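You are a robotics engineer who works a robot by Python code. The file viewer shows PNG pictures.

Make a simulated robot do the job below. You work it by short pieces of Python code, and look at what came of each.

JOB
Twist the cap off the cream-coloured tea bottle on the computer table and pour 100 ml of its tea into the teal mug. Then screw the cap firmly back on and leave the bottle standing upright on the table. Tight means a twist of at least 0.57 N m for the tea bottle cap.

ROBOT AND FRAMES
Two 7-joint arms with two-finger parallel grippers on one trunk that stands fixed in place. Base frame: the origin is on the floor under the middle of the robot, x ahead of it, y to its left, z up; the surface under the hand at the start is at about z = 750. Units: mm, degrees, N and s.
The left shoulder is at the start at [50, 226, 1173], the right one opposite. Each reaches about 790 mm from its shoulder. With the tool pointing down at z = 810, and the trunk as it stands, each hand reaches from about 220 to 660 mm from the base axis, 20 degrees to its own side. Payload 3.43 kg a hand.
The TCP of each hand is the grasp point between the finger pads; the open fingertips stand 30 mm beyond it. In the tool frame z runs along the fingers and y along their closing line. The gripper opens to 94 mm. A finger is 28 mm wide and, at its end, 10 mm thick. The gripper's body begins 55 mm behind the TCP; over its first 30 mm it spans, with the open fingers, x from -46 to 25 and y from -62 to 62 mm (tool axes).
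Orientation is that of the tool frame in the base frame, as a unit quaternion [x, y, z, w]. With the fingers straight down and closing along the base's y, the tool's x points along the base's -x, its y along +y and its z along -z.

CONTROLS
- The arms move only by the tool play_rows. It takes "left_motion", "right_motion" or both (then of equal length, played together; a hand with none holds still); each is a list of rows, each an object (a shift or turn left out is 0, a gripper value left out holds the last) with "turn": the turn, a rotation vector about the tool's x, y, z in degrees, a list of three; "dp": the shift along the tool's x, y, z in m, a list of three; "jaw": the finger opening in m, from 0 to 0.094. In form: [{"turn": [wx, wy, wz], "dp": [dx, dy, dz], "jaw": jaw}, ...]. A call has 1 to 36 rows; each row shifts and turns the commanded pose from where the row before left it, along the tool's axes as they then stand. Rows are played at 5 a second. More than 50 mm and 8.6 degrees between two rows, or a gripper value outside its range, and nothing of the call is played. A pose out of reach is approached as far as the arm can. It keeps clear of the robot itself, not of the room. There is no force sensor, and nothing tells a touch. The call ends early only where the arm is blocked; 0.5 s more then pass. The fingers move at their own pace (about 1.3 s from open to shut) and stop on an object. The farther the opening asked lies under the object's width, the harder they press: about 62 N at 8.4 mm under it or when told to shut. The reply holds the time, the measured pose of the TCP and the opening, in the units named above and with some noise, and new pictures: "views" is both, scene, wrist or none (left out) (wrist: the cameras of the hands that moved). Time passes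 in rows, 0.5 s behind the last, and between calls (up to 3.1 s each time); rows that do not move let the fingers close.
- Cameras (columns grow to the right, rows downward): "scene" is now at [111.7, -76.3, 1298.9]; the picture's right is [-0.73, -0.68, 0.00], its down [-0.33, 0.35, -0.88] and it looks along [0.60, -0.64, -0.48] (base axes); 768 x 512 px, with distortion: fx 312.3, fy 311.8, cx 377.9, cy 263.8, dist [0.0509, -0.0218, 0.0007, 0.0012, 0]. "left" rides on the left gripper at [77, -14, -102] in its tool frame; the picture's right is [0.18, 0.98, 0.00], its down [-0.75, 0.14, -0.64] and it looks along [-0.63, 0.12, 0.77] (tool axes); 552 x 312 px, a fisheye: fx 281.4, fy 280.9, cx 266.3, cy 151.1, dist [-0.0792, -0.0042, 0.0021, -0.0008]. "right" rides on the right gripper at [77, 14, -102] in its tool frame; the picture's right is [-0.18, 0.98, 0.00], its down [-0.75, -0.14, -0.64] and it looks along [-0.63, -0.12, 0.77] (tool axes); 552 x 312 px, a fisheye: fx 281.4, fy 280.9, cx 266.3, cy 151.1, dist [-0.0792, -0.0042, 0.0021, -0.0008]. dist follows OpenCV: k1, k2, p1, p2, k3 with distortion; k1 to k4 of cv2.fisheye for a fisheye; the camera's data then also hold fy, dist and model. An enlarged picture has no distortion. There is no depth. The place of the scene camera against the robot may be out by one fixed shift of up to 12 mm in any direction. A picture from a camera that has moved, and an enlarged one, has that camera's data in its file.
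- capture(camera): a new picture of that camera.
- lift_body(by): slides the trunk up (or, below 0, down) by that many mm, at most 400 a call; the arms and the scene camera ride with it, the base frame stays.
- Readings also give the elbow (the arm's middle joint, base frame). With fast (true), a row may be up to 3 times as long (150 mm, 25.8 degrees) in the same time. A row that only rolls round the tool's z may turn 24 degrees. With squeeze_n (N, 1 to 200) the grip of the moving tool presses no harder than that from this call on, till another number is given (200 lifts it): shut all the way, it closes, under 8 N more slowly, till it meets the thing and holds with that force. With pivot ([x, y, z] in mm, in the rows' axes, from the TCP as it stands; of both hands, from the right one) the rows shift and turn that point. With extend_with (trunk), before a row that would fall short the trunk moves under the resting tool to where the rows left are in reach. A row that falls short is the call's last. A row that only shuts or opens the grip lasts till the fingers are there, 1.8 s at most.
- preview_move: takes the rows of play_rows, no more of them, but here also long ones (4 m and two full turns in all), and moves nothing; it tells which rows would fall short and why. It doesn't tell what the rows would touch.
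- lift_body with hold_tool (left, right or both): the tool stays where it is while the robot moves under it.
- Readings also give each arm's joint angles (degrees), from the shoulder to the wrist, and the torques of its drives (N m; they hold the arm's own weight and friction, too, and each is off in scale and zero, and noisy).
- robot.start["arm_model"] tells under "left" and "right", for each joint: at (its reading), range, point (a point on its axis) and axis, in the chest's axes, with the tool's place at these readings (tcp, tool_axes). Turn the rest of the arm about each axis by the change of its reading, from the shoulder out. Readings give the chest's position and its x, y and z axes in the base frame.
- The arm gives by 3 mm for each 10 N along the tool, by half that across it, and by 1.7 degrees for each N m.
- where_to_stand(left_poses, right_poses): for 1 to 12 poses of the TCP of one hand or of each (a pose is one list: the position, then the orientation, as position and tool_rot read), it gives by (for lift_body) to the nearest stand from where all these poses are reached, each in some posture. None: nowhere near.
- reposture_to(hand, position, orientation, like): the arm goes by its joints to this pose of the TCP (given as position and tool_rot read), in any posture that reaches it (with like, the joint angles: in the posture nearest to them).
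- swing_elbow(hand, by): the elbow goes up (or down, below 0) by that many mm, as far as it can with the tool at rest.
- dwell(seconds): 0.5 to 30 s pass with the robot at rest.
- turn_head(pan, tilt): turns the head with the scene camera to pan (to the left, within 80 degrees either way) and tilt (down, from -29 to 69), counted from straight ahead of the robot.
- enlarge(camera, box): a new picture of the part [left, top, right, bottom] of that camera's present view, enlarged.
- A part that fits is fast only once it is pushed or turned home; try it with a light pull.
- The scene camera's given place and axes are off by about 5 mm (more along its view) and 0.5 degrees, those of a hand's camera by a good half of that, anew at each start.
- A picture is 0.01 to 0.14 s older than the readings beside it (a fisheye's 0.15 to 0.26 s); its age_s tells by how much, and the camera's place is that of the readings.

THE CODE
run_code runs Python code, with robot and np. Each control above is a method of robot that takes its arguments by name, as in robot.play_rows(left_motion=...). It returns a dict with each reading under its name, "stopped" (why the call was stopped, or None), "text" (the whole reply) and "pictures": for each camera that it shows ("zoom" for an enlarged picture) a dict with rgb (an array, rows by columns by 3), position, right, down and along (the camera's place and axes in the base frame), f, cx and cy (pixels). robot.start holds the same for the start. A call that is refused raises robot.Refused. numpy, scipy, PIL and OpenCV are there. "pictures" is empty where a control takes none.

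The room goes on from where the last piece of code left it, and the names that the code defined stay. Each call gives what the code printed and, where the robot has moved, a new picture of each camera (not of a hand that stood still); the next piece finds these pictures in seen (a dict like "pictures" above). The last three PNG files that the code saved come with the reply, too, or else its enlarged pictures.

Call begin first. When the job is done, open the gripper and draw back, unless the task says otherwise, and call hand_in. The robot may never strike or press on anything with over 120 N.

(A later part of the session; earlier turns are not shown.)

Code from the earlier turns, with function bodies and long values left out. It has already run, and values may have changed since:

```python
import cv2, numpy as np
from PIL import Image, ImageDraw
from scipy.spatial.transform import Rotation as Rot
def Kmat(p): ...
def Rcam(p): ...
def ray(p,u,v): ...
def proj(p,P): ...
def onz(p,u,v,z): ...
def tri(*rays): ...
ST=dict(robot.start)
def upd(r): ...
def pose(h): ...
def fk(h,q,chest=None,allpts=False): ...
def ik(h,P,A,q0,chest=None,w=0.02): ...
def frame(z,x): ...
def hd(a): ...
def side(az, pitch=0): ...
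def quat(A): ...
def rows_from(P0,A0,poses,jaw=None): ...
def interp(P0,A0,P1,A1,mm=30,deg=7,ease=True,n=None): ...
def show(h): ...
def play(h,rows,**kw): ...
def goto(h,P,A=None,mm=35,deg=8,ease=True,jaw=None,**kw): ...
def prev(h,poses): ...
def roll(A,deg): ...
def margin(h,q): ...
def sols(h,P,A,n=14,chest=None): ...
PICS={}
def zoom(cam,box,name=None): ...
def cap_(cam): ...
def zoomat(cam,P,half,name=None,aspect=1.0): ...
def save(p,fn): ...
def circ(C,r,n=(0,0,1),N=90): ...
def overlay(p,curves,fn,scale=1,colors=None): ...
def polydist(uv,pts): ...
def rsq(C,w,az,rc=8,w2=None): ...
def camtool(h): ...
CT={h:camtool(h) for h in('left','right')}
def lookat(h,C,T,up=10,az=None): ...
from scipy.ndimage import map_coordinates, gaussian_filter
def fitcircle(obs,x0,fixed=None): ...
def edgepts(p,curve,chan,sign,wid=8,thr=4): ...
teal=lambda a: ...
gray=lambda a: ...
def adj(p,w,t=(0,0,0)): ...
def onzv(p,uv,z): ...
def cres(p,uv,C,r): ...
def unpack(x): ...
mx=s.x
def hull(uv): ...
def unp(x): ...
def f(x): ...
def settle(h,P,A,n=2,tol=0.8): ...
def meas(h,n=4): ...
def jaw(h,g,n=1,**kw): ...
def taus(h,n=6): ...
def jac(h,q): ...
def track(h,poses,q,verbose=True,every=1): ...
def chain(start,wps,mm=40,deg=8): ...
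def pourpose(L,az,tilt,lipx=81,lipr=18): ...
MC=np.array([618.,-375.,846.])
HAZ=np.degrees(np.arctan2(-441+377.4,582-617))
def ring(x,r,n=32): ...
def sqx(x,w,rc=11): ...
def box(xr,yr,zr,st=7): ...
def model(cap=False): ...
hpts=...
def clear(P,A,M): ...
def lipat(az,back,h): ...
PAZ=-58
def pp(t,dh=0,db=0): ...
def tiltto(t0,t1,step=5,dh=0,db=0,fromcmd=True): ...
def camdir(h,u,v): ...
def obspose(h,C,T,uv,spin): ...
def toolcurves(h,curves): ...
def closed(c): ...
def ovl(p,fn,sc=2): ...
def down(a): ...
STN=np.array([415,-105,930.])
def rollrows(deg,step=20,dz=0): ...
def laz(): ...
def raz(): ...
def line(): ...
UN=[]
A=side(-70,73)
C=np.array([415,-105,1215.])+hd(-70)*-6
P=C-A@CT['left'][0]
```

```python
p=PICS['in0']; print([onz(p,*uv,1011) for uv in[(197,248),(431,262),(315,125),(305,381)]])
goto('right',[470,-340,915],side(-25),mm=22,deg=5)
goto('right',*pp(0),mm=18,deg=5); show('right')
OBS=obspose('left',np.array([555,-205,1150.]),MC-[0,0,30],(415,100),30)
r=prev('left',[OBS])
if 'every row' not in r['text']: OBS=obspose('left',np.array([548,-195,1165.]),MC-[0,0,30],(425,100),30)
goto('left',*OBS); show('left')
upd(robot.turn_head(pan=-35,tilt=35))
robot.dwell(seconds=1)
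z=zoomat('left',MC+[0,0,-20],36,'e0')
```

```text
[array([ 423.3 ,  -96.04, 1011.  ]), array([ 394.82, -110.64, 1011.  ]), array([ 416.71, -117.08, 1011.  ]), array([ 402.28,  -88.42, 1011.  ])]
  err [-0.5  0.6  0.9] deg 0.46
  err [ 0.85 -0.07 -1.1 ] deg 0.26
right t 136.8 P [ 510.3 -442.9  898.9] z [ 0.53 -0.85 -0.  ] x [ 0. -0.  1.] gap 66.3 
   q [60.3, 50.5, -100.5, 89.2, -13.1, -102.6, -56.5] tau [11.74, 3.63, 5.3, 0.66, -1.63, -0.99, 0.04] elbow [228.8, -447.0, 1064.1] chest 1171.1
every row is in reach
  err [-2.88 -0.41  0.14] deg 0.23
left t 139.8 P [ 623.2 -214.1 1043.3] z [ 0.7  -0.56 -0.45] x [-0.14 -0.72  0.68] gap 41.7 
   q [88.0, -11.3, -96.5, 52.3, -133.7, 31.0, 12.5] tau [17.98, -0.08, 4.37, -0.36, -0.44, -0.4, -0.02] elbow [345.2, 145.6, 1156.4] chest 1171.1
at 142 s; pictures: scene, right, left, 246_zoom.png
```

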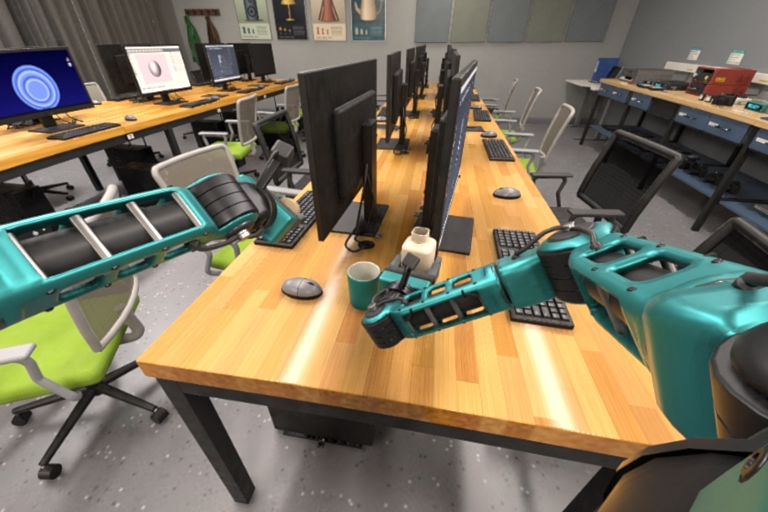

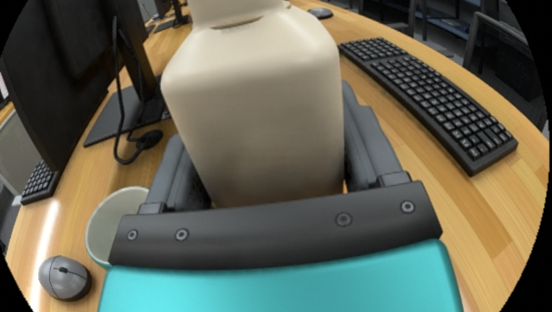

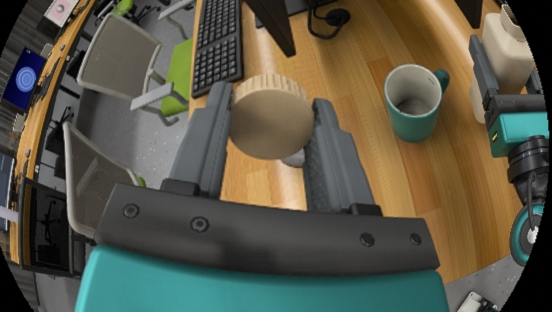

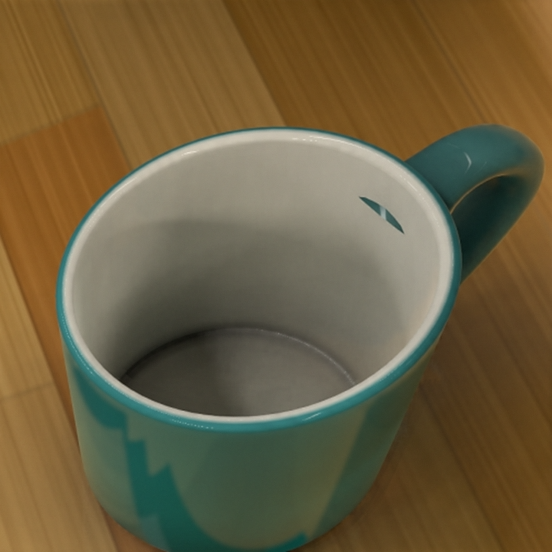

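```python
p=PICS['e0']
rp=[(63,300),(275,131),(454,260),(240,422),(130,178),(400,166),(395,360),(110,378)]
c,e=fitcircle({'e0':rp},[618,-375,846,37.5],{2:846}); 
Ee=edgepts(p,circ(c[:3],c[3]),teal,+1,4,4); c,e=fitcircle({'e0':Ee},c,{2:846}); print(c,e,len(Ee))
RIML=c.copy()
flp=[(122,379),(160,347),(230,327),(300,340),(355,381)]
f_,e=fitcircle({'e0':flp},[c[0],c[1],758,33.5],{0:c[0],1:c[1]}); print('floor',f_,e,'ratio depth/R',(846-f_[2])/c[3],'r/R',f_[3]/c[3],' right cam:',mx[4]/mx[3],mx[5]/mx[3])
p0=cap_('left'); u,v=proj(p0,MC+[0,0,0])[0]; BOX=[int(u-38),int(v-42),int(u+54),int(v+50)]; print(BOX)
tiltto(0,30,3,fromcmd=False); tiltto(30,45,1.5); robot.dwell(seconds=1); show('right'); print(pp(45)[0])
z=zoom('left',BOX,'p45'); z=zoomat('scene',MC+[0,0,50],32,'ps45',1.5)
```

```text
[ 615.42 -373.74  846.     37.74] 0.7594802891507608 86
floor [ 615.42 -373.74  760.32   32.43] 1.4246544362061768 ratio depth/R 2.2701238547413842 r/R 0.859112996590314  right cam: 2.363698864799347 0.8973337206204289
[373, 45, 465, 137]
right t 147.0 P [ 536.3 -426.8  894.7] z [ 0.53 -0.85 -0.  ] x [0.6  0.37 0.71] gap 66.3 
   q [67.8, 43.5, -110.5, 82.6, -5.2, -102.1, -97.0] tau [13.67, 2.91, 4.93, 0.3, -1.46, -1.21, -0.1] elbow [263.4, -419.1, 1072.1] chest 1170.6
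[ 536.58 -425.87  893.45]
at 148 s; pictures: scene, right, 252_zoom.png, 254_zoom.png
```

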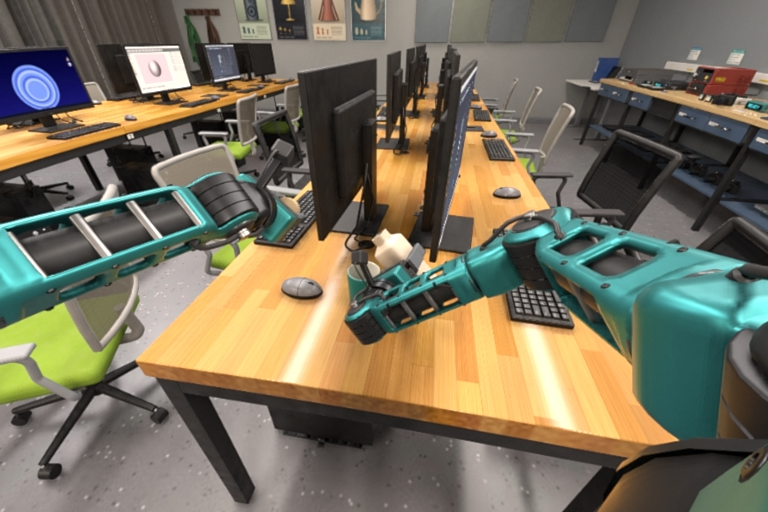

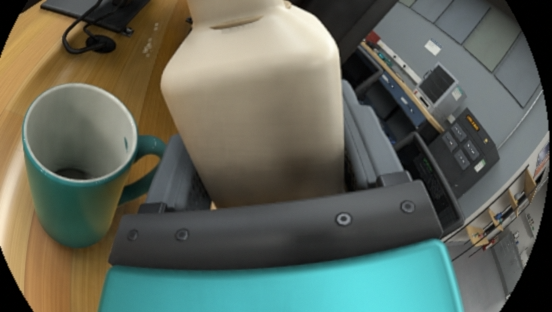

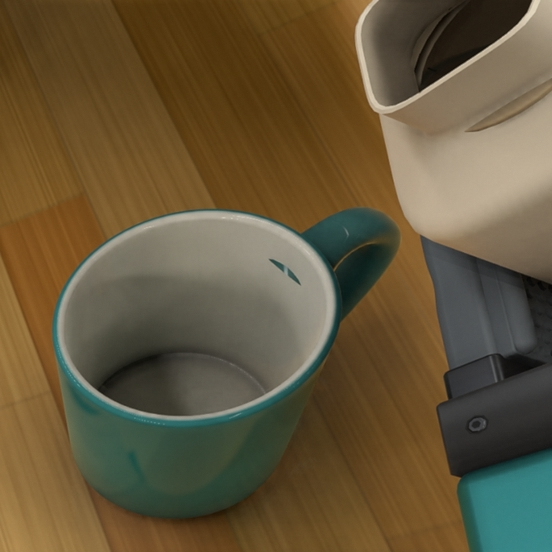

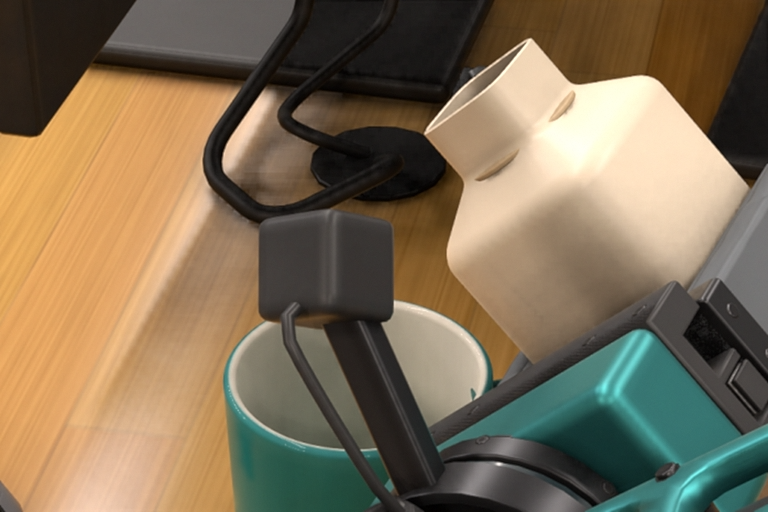

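```python
ref=PICS['p45']
def floormask(p):
    m=np.zeros(p['rgb'].shape[:2],np.uint8); cv2.fillPoly(m,[proj(p,circ(RIML[:3]-[0,0,2],33.5)).round().astype(np.int32)],1)
    m2=np.zeros_like(m); cv2.fillPoly(m2,[proj(p,circ(RIML[:3]-[0,0,60],33)).round().astype(np.int32)],1)
    return (m&m2)>0
FM=floormask(ref)
def chroma(p):
    a=gaussian_filter(p['rgb'].astype(float),(1.5,1.5,0)); return (a[...,0]-a[...,2])/(a.sum(2)/3+15)
C0=chroma(ref)
def teafrac(p): return float(((chroma(p)-C0)[FM]>0.15).mean())
TILT=45; frames=[]
def step(t1,stp=0.75,wait=0.5,name=None):
    global TILT
    tiltto(TILT,t1,stp); TILT=t1
    if wait: upd(robot.dwell(seconds=wait))
    z=zoom('left',BOX,name); frames.append((TILT,ST['t'],z)); P,A=pose('right')
    print('tilt',TILT,'meas %.1f'%np.degrees(np.arccos(A[2,0])),'t',ST['t'],'tea %.3f'%teafrac(z),'dP',(P-pp(TILT)[0]).round(1))
    return z
def sheet(fr,fn='sheet.png',cols=3,sz=400):
    ims=[]
    for t,tt,z in fr:
        im=Image.fromarray(z['rgb']).resize((sz,sz),Image.LANCZOS); ImageDraw.Draw(im).text((5,5),'%.1f t=%.1f'%(t,tt),fill='white'); ims.append(np.array(im))
    while len(ims)%cols: ims.append(np.zeros_like(ims[0]))
    save(np.vstack([np.hstack(ims[i:i+cols]) for i in range(0,len(ims),cols)]),fn)
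for t in(48,51,53,55,57,59):
    z=step(t)
    if teafrac(z)>0.02: break
sheet(frames)
```

```text
tilt 48 meas 47.8 t 149.5 tea 0.000 dP [ 1.5 -1.3  2.8]
tilt 51 meas 51.0 t 151.2 tea 0.000 dP [-0.4 -0.3  2.8]
tilt 53 meas 53.0 t 152.9 tea 0.000 dP [-0.5 -1.4  1.6]
tilt 55 meas 55.0 t 154.3 tea 0.000 dP [0.  0.2 2.1]
tilt 57 meas 57.1 t 155.6 tea 0.000 dP [ 1.3 -1.6  1.4]
tilt 59 meas 59.1 t 156.9 tea 0.000 dP [ 1.7 -1.   1.2]
at 157 s; pictures: scene, right, sheet.png
```

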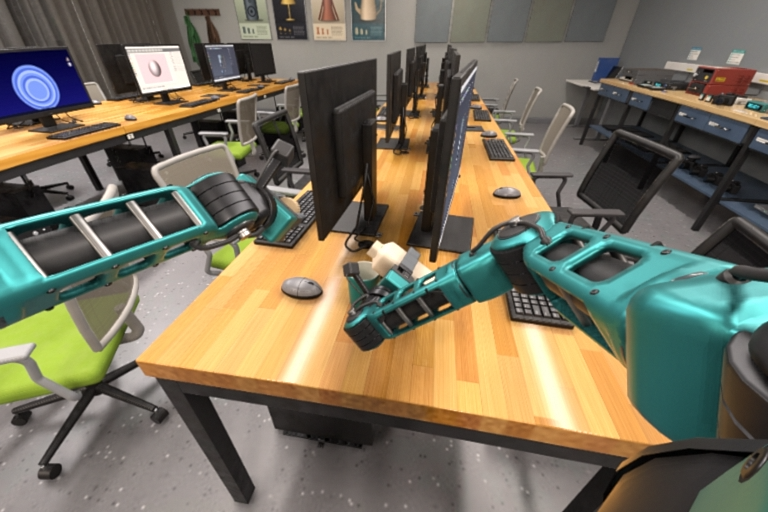

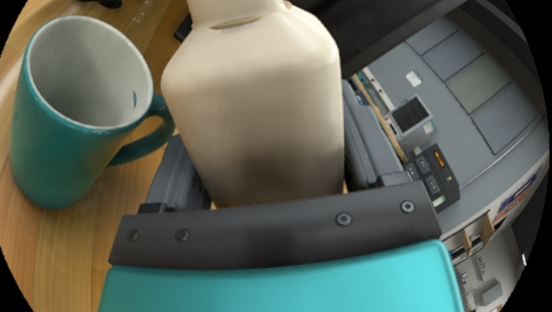

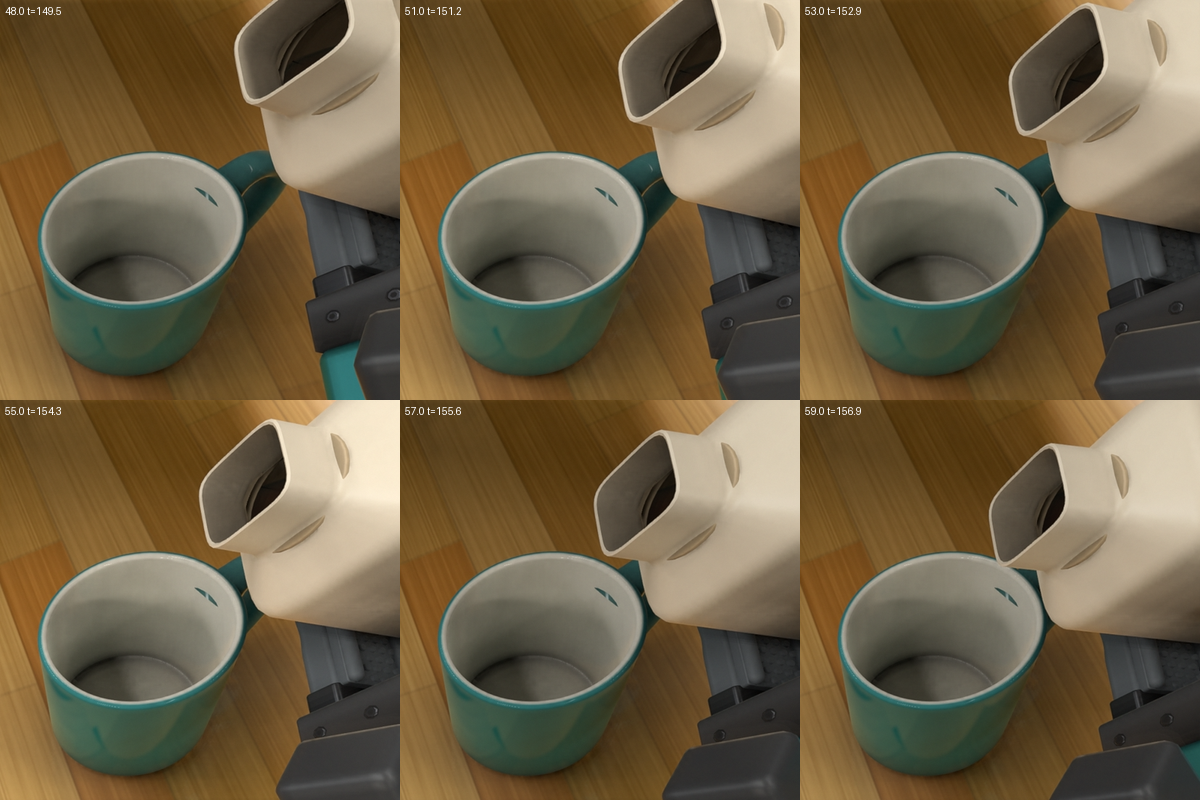

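```python
frames=[]
for t in(60.5,62,63.5,65,66.5,68):
    z=step(t)
    if teafrac(z)>0.02: break
sheet(frames)
```

```text
tilt 60.5 meas 60.7 t 158.1 tea 0.000 dP [ 0.8 -1.8  0.1]
tilt 62 meas 62.2 t 159.3 tea 0.000 dP [ 1.1 -2.   0. ]
tilt 63.5 meas 63.8 t 160.5 tea 0.000 dP [ 0.9 -1.1  0.2]
tilt 65 meas 65.1 t 161.7 tea 0.000 dP [ 1.1 -2.   1.7]
tilt 66.5 meas 66.5 t 163.0 tea 0.000 dP [ 1.6 -1.   1.1]
tilt 68 meas 68.0 t 164.3 tea 0.000 dP [ 0.9 -0.4  2. ]
at 164 s; pictures: scene, right, sheet.png
```

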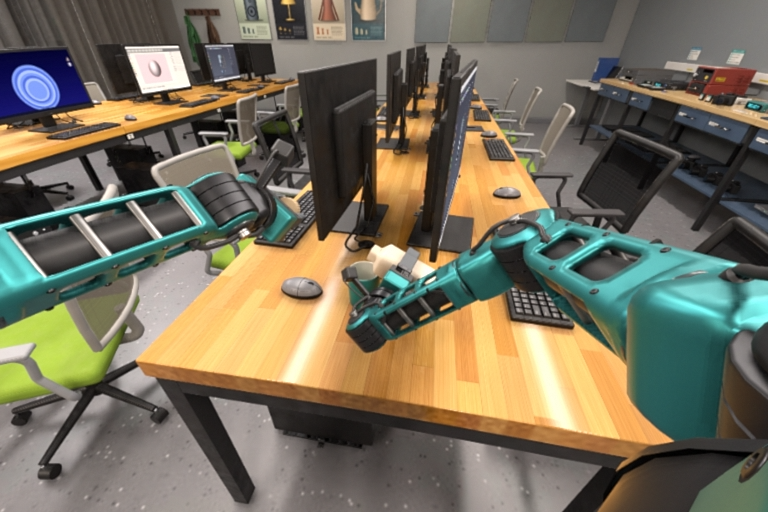

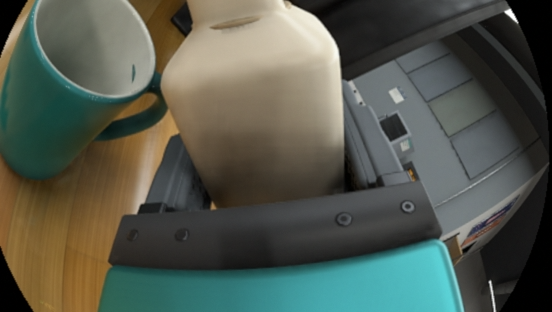

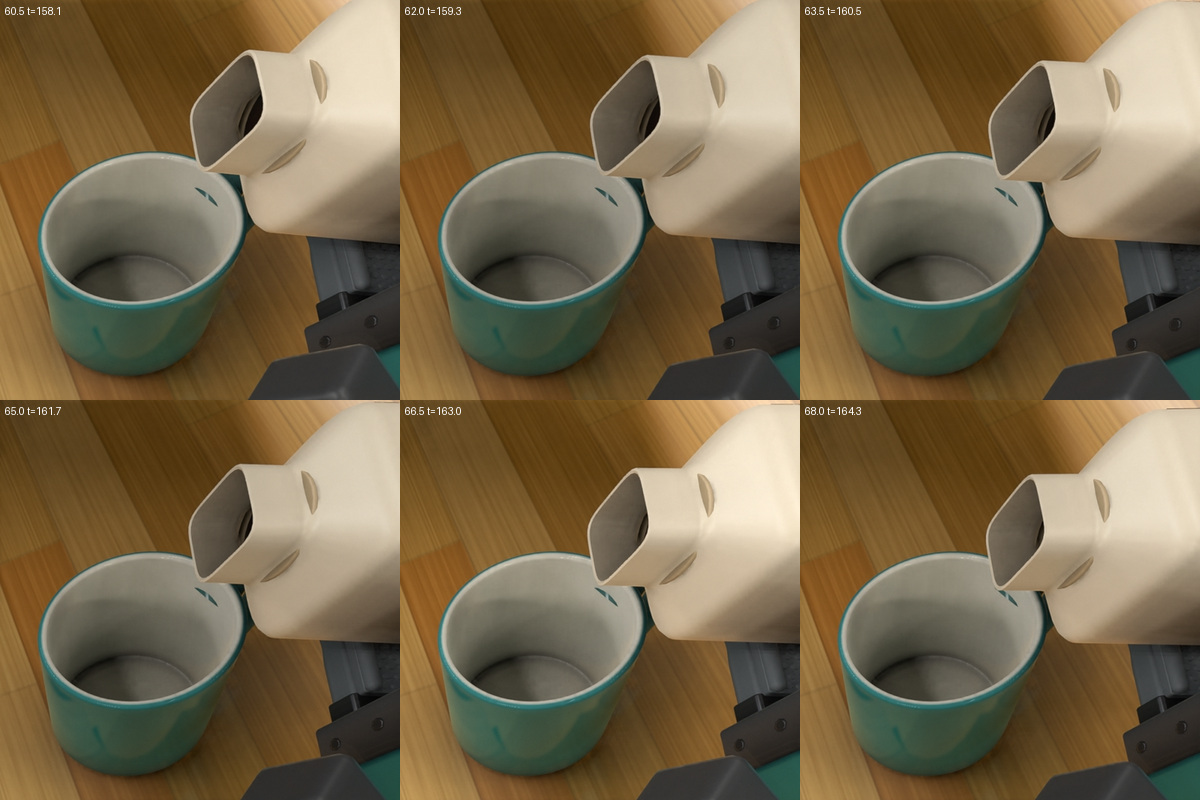

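```python
frames=[]
for t in(69,70,71,72,73,74):
    z=step(t,0.5)
    if teafrac(z)>0.004: break
sheet(frames)
```

```text
tilt 69 meas 69.0 t 165.6 tea 0.000 dP [ 1.3 -0.5  1.9]
tilt 70 meas 69.9 t 166.8 tea 0.000 dP [ 0.7 -0.5  2.2]
tilt 71 meas 70.9 t 168.0 tea 0.000 dP [-0.1 -0.6  1.6]
tilt 72 meas 71.9 t 169.2 tea 0.000 dP [-0.3 -1.3  1.4]
tilt 73 meas 73.0 t 170.5 tea 0.000 dP [-0.1 -2.1  1.1]
tilt 74 meas 74.1 t 171.9 tea 0.022 dP [-0.6 -1.4  1.6]
at 172 s; pictures: scene, right, sheet.png
```

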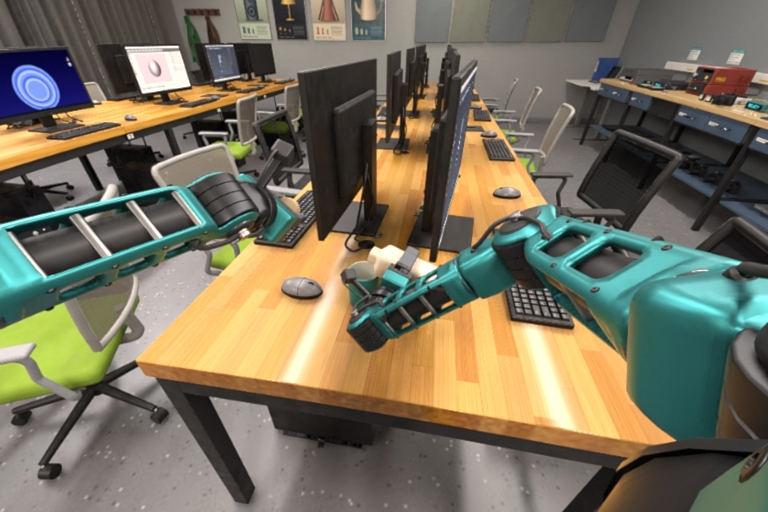

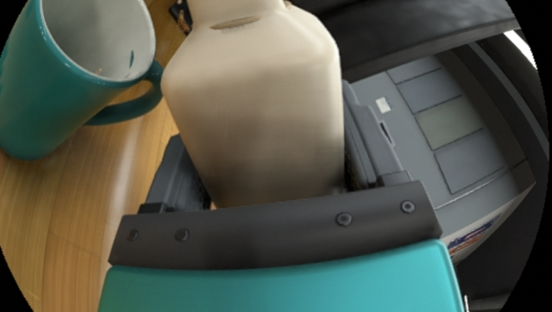

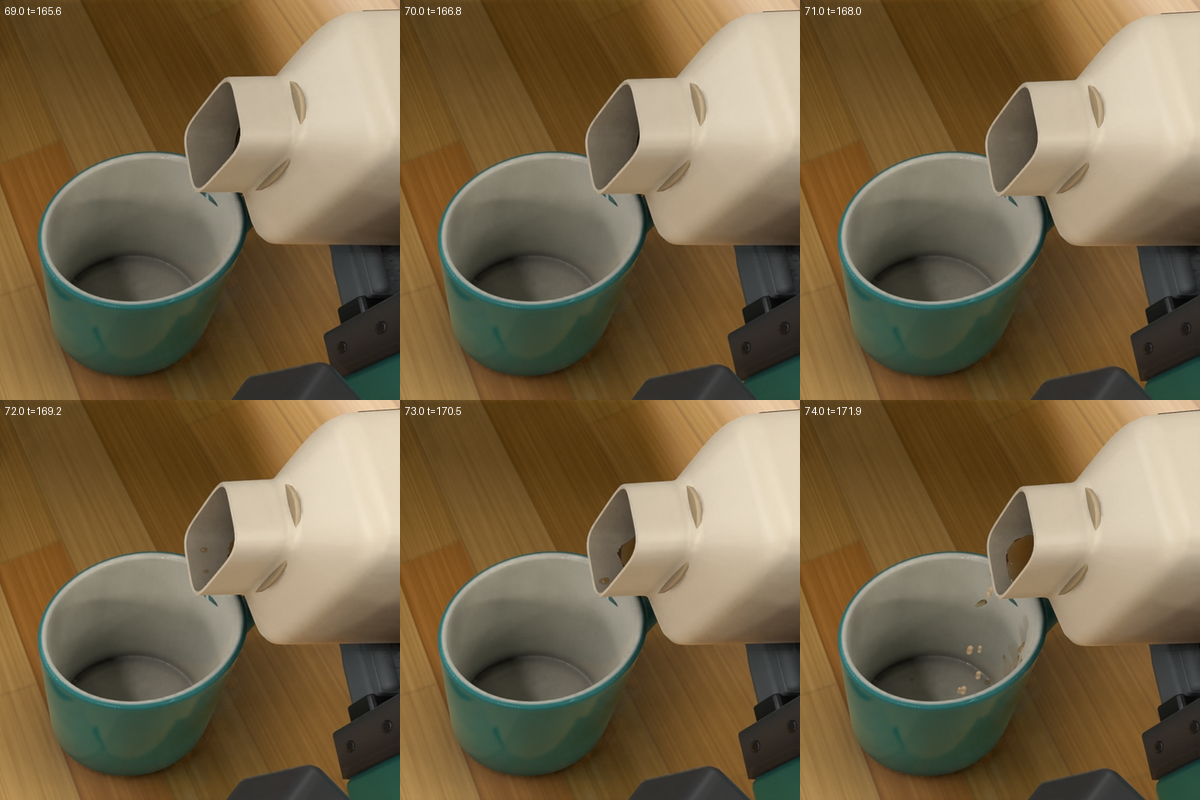

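```python
save(frames[-1][2],'f0.png')
frames=[]
z=zoom('left',BOX); frames.append((TILT,0,z))
z=step(75.5,0.75,0)
for i in range(4):
    upd(robot.dwell(seconds=0.5)); frames.append((TILT,ST['t'],zoom('left',BOX)))
sheet(frames,sz=480)
```

```text
tilt 75.5 meas 75.4 t 176.8 tea 0.049 dP [ 2.  -1.7  0.8]
at 181 s; pictures: scene, f0.png, sheet.png
```

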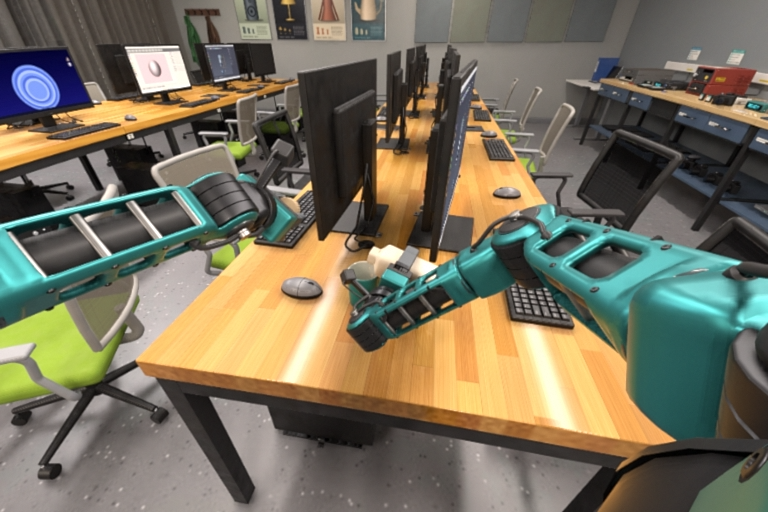

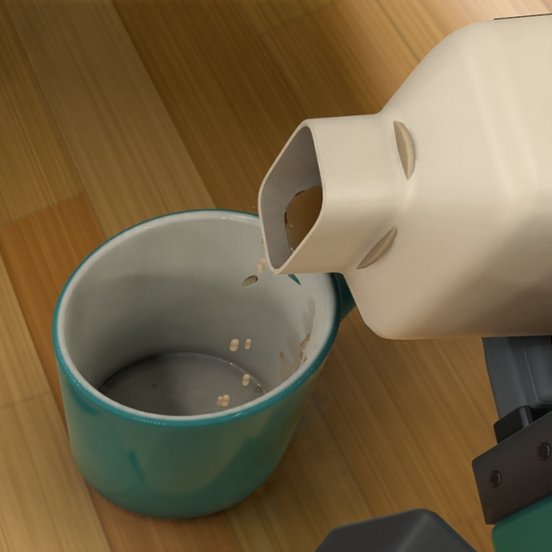

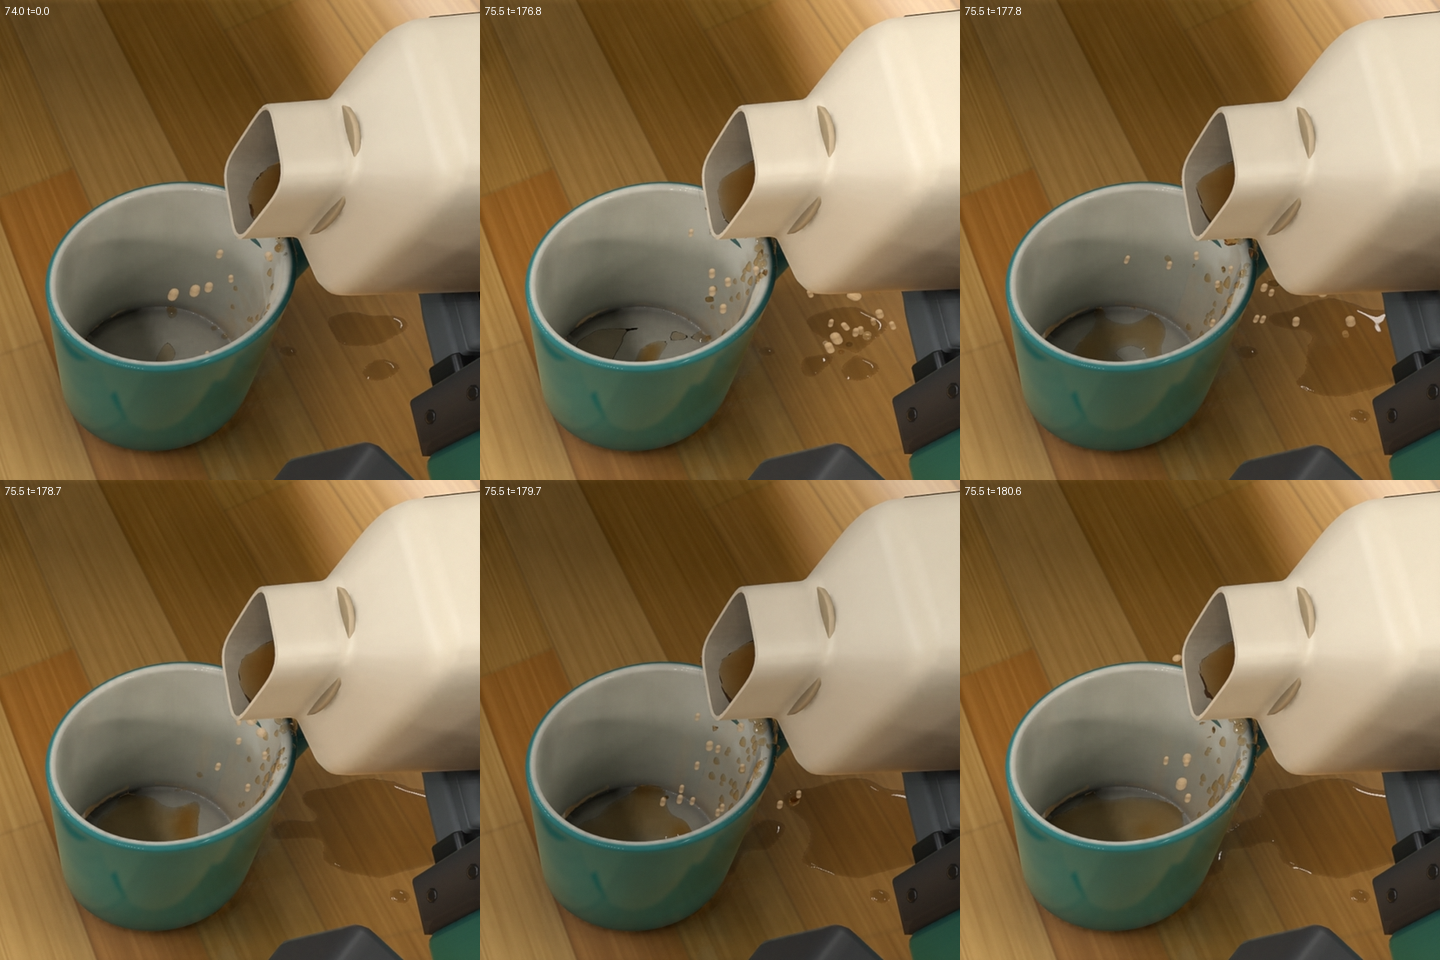

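```python
tiltto(75.5,62,7); TILT=62
tiltto(62,50,4); TILT=50
upd(robot.dwell(seconds=1)); show('right')
z=zoom('left',BOX,'sp0')
z=zoom('left',[380,55,520,195],'sp1')
```

```text
right t 187.7 P [ 541.1 -423.2  889.8] z [ 0.53 -0.85  0.  ] x [0.65 0.41 0.64] gap 66.3 
   q [68.0, 42.2, -111.8, 81.0, -4.5, -101.5, -101.2] tau [13.58, 2.96, 4.55, -0.08, -1.44, -1.19, -0.12] elbow [268.5, -418.0, 1072.0] chest 1170.3
at 188 s; pictures: scene, right, 328_zoom.png, 329_zoom.png
```

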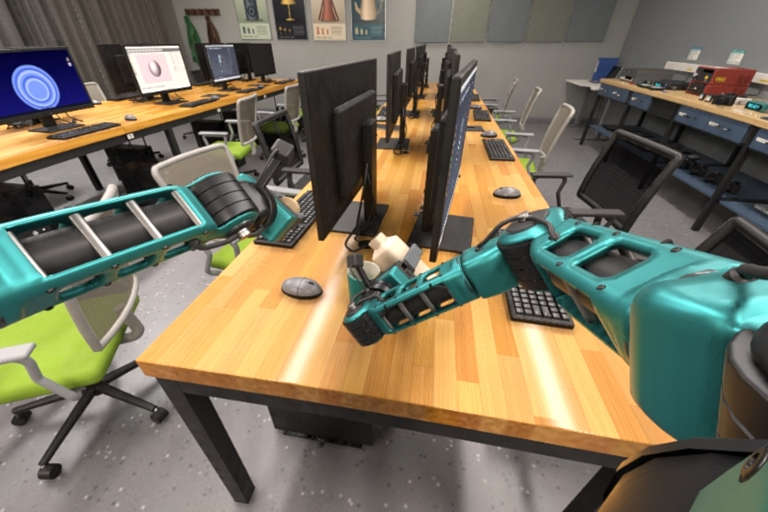

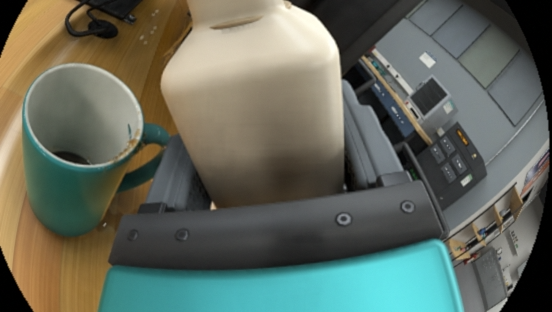

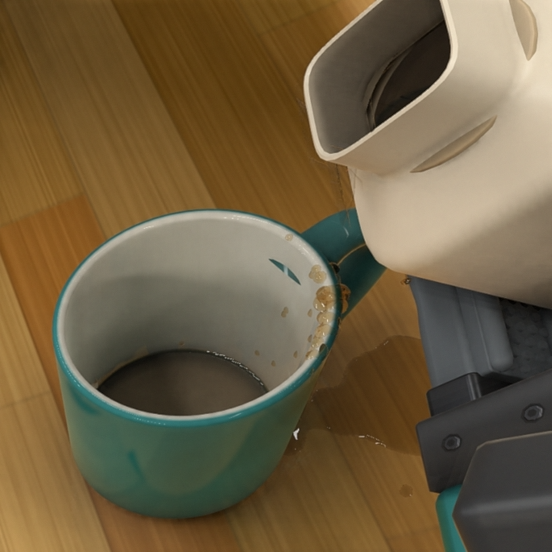

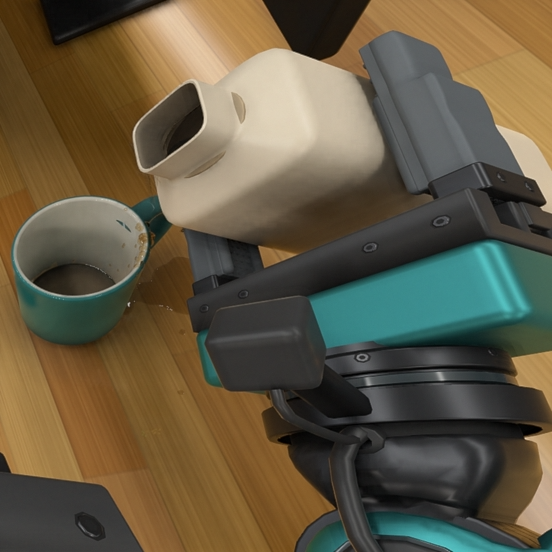

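```python
def onplane(p,u,v):
    o,d=ray(p,u,v); n=hd(PAZ); Q=o+d*((RIML[:3]-o)@n)/(d@n); return np.array([-(Q-RIML[:3])@hd(PAZ+90),Q[2]-846]).round(0)
p=frames[1][2]
for uv in[(425,380),(405,395),(430,340),(460,362),(380,338),(270,340),(322,300),(243,268),(262,230)]: print(uv,'back,height',onplane(p,*uv))
p=PICS['sp0']
for uv in[(370,385),(395,338),(420,455),(300,440),(407,490),(325,385)]:
    Q=onz(p,*uv,750)-RIML[:3]; print(uv,'table back,side',round(-Q@hd(PAZ+90)),round(Q@hd(PAZ)))
for i in(1,2): 
    Image.fromarray(frames[i][2]['rgb'][180:480,200:552]).resize((1056,900),Image.LANCZOS).save('f%d.png'%i)
z=zoom('right',[70,60,230,220],'sp2'); save(z,'f3.png')
```

```text
(425, 380) back,height [ 76. -73.]
(405, 395) back,height [ 72. -84.]
(430, 340) back,height [ 70. -43.]
(460, 362) back,height [ 83. -62.]
(380, 338) back,height [ 56. -36.]
(270, 340) back,height [ 25. -27.]
(322, 300) back,height [36. -6.]
(243, 268) back,height [13. 20.]
(262, 230) back,height [16. 38.]
(370, 385) table back,side 66 11
(395, 338) table back,side 77 30
(420, 455) table back,side 77 -19
(300, 440) table back,side 42 -8
(407, 490) table back,side 71 -32
(325, 385) table back,side 53 14
at 188 s; pictures: f1.png, f2.png, f3.png
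```

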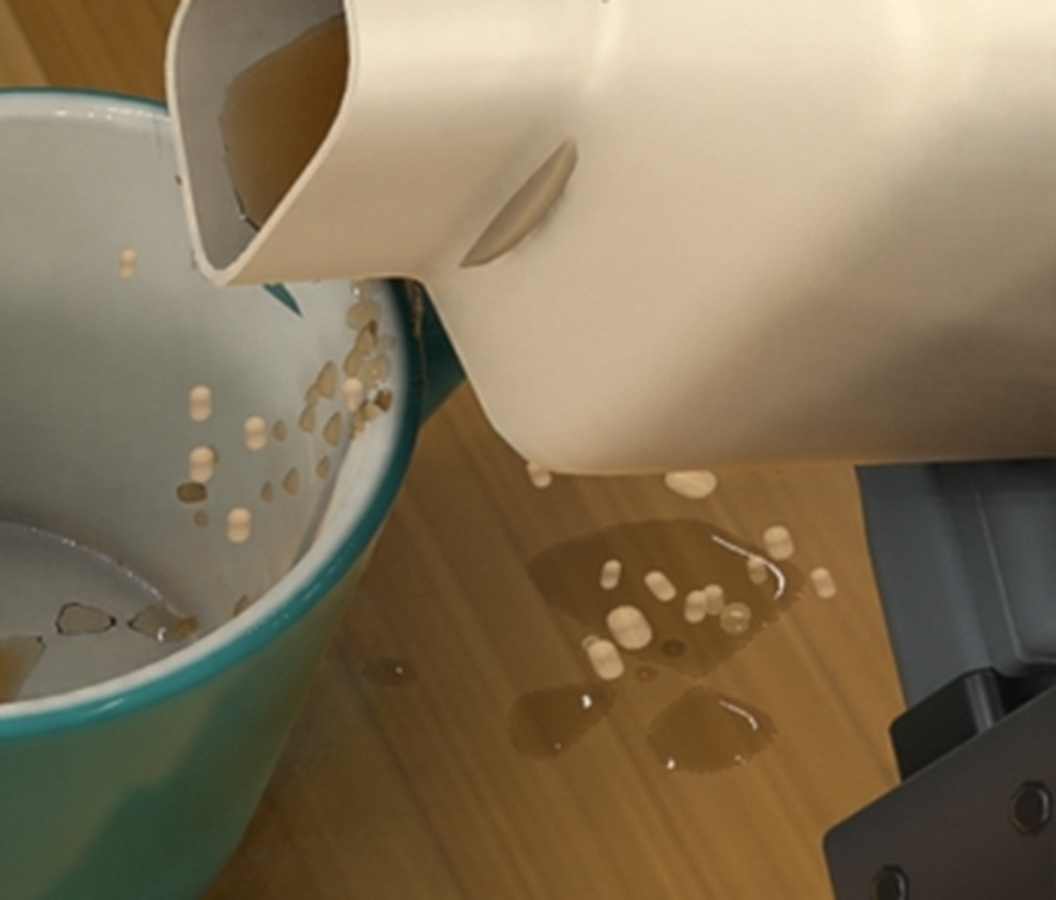

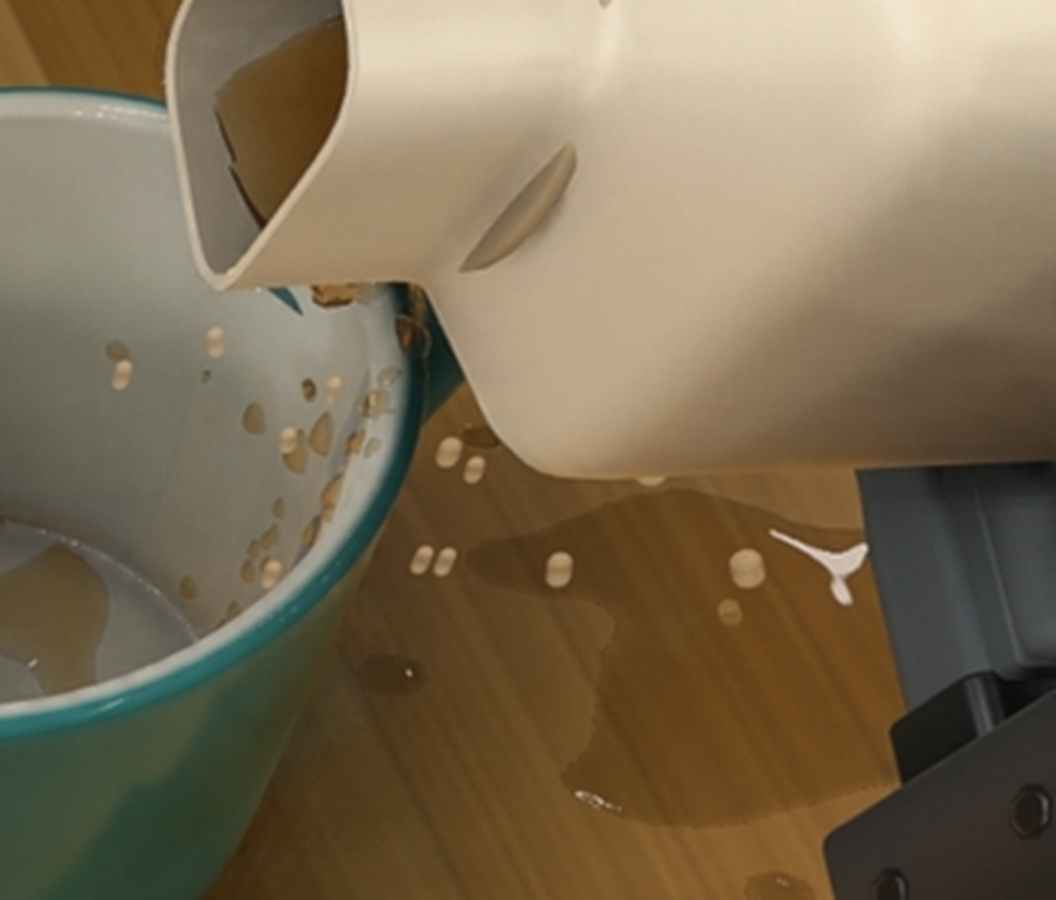

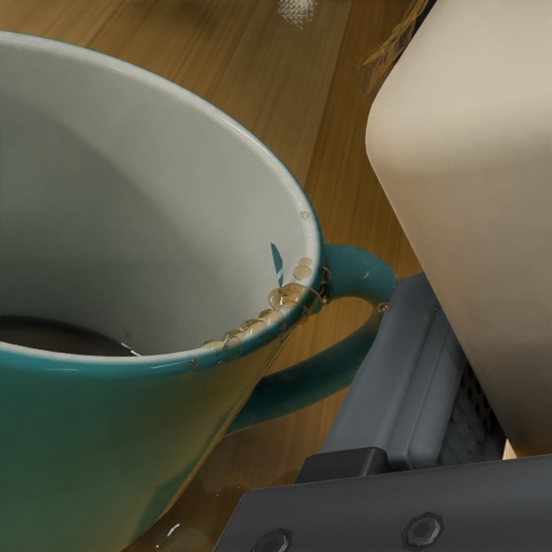

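```python
upd(robot.dwell(seconds=0.5)); P,A=pose('right')
pr=zoom('right',[5,45,185,225],'rm0')
prc=adj(pr,[0,0,0],A@np.array([1.9,-2.8,0]))
PICS['tmp']=prc
overlay(prc,[circ(MC,37.3),circ(MC-[0,0,88],33.4),hpts]+toolcurves('right',[np.array([[14,-33,30],[14,-43,30],[14,-43,5],[14,-50,5],[14,-50,-45]]),np.array([[14,33,30],[14,43,30]]),sqx(47,60)]),'rm.png',2)
pl=zoom('left',[380,35,500,155],'lm0')
plc=adj(pl,[0,0,0],MC-RIML[:3])
overlay(plc,[circ(MC,37.7),hpts]+toolcurves('right',[sqx(81,32,7),sqx(64,32,7),sqx(47,60),np.array([[14,-33,30],[14,-43,30],[14,-43,5],[14,-50,5],[14,-50,-45]])]),'lm.png',2)
```

```text
at 188 s; pictures: scene, rm.png, lm.png
```

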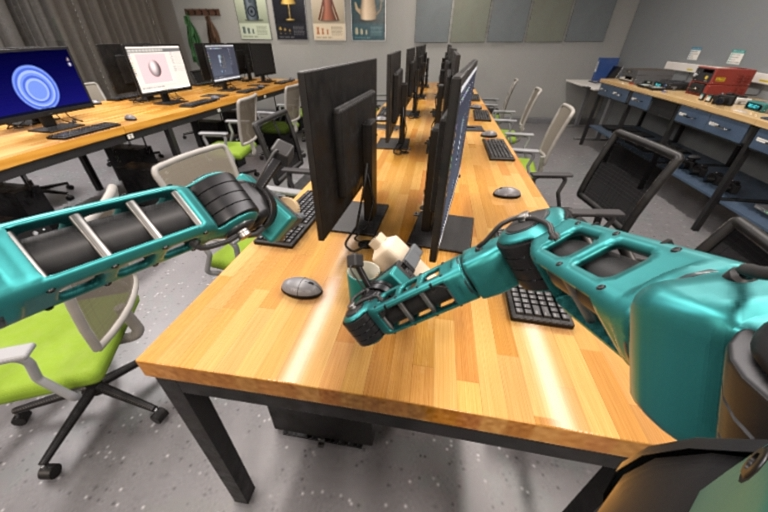

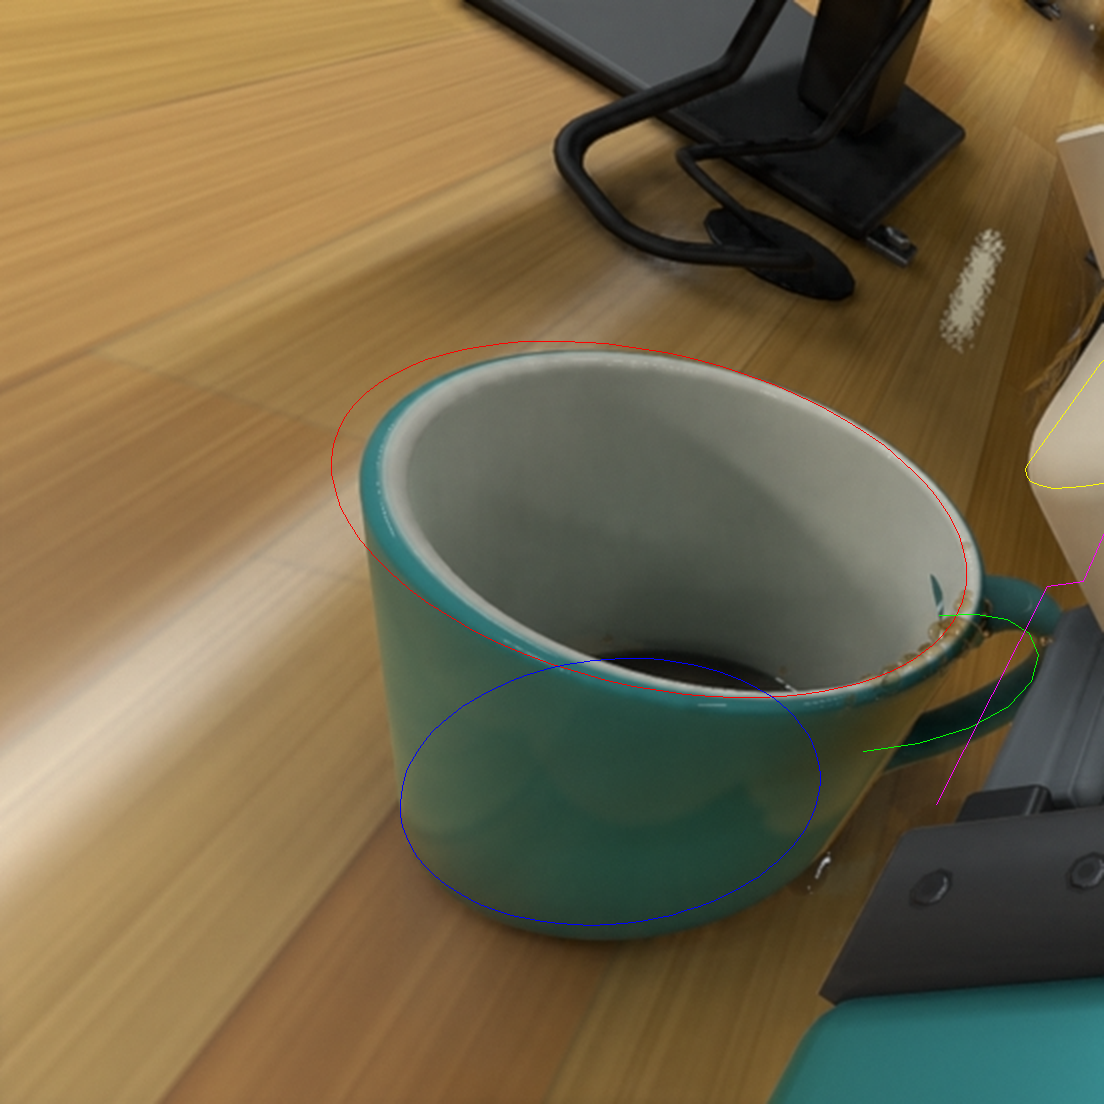

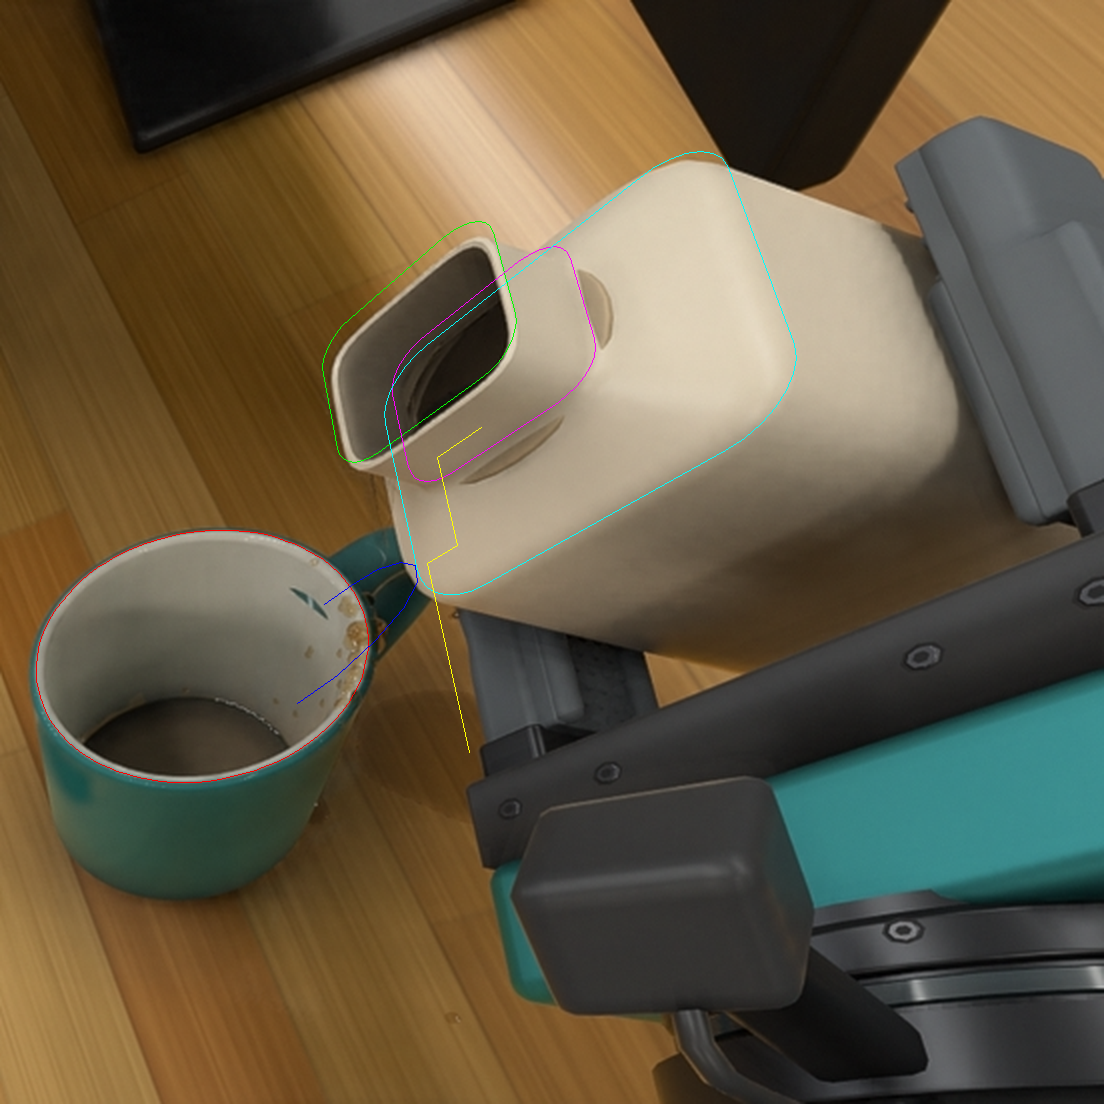

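```python
rpts=[(192,235),(300,176),(484,290),(375,349),(230,296),(430,218),(455,334),(225,193)]
PICS['tmp']=prc
print(fitcircle({'tmp':rpts},[618,-375,846,37.4],{3:37.4}))
def model2():
    B=[ring(x,33.6,48) for x in np.arange(-109,50,2.5)]+[sqx(x,60) for x in np.arange(-109,48,2.5)]+[ring(52,31),ring(55,28),ring(60,23)]+[ring(x,19.5) for x in (66,72,78,81)]
    F=[box((-14,14),(33,43),(0,30),4),box((-14,14),(-43,-33),(0,30),4),box((-14,14),(33,50),(-55,5),4),box((-14,14),(-50,-33),(-55,5),4)]
    G=[box((-25,25),(-62,62),(-110,-55),10),box((-46,46),(-46,46),(-235,-110),15),box((60,102),(-6,38),(-135,-92))]
    return np.vstack(B),np.vstack(F),np.vstack(G)
M2=model2()
hpts=np.array([MC+hd(HAZ)*r_+[0,0,dz] for r_,dz in[(39,-19),(43,-18),(46,-17),(50,-17),(53,-17),(57,-19),(60,-21),(63,-25),(66,-29),(68,-34),(69,-40),(68,-52),(62,-63),(52,-72),(40,-76)]])
def pourpose2(az,tilt,back,h,spin=0,lat=0):
    A0=roll(side(az),-tilt); L=lipat(az,back,h)+hd(az)*lat
    P=L-A0@np.array([81,-18,0.])
    return P,A0@Rot.from_rotvec([np.radians(spin),0,0]).as_matrix()
print(pourpose2(-58,80,0,30,15)[1][:,2])
for az in(-58,-66):
  for spin in(0,15,-15):
    res=[]
    for tilt in(68,72,76,80,84):
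        for h in range(12,80):
            P,A=pourpose2(az,tilt,-11,h,spin); c=clear(P,A,M2)
            if c[:,:2].min()>4: break
        res.append((tilt,h,c[:2,:2].round(0).ravel().tolist()))
    q,e=ik('right',P,A,ST['right_joint angles'],w=0.05)
    print(az,spin,res,q.round(0),round(e,1))
```

```text
(array([ 619.95, -379.65,  840.78,   37.4 ]), np.float64(1.5181462733145479))
[ 0.55 -0.8  -0.25]
-58 0 [(68, 59, [20.0, 30.0, 4.0, 16.0]), (72, 54, [20.0, 30.0, 4.0, 17.0]), (76, 36, [7.0, 18.0, 7.0, 5.0]), (80, 31, [6.0, 18.0, 10.0, 5.0]), (84, 26, [5.0, 17.0, 13.0, 5.0])] [  71.   36. -119.   74.    2.  -99. -131.] 0.0
-58 15 [(68, 59, [20.0, 27.0, 5.0, 11.0]), (72, 45, [12.0, 19.0, 4.0, 5.0]), (76, 40, [11.0, 19.0, 8.0, 5.0]), (80, 34, [9.0, 18.0, 11.0, 4.0]), (84, 28, [7.0, 16.0, 13.0, 4.0])] [  76.   43. -115.   84.   11.  -91. -137.] 0.0
-58 -15 [(68, 77, [37.0, 46.0, 15.0, 30.0]), (72, 58, [24.0, 35.0, 4.0, 18.0]), (76, 37, [8.0, 21.0, 6.0, 4.0]), (80, 32, [7.0, 20.0, 10.0, 4.0]), (84, 26, [5.0, 18.0, 13.0, 4.0])] [  66.   29. -122.   61.   -4. -106. -128.] 0.0
-66 0 [(68, 59, [20.0, 32.0, 4.0, 18.0]), (72, 54, [20.0, 33.0, 4.0, 18.0]), (76, 34, [5.0, 19.0, 7.0, 4.0]), (80, 29, [4.0, 18.0, 10.0, 5.0]), (84, 26, [5.0, 19.0, 13.0, 8.0])] [  70.   32. -115.   69.    7. -105. -133.] 0.0
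-66 15 [(68, 59, [20.0, 30.0, 5.0, 16.0]), (72, 38, [5.0, 16.0, 4.0, 5.0]), (76, 33, [4.0, 16.0, 8.0, 6.0]), (80, 30, [5.0, 17.0, 11.0, 8.0]), (84, 26, [5.0, 17.0, 13.0, 10.0])] [  74.   38. -111.   79.   15.  -98. -137.] 0.0
-66 -15 [(68, 77, [37.0, 49.0, 15.0, 33.0]), (72, 58, [24.0, 38.0, 4.0, 21.0]), (76, 33, [4.0, 20.0, 6.0, 7.0]), (80, 30, [5.0, 21.0, 10.0, 9.0]), (84, 26, [5.0, 21.0, 13.0, 11.0])] [  65.   25. -119.   55.    0. -109. -131.] 0.1
at 188 s; pictures: none, as the robot has not moved
```

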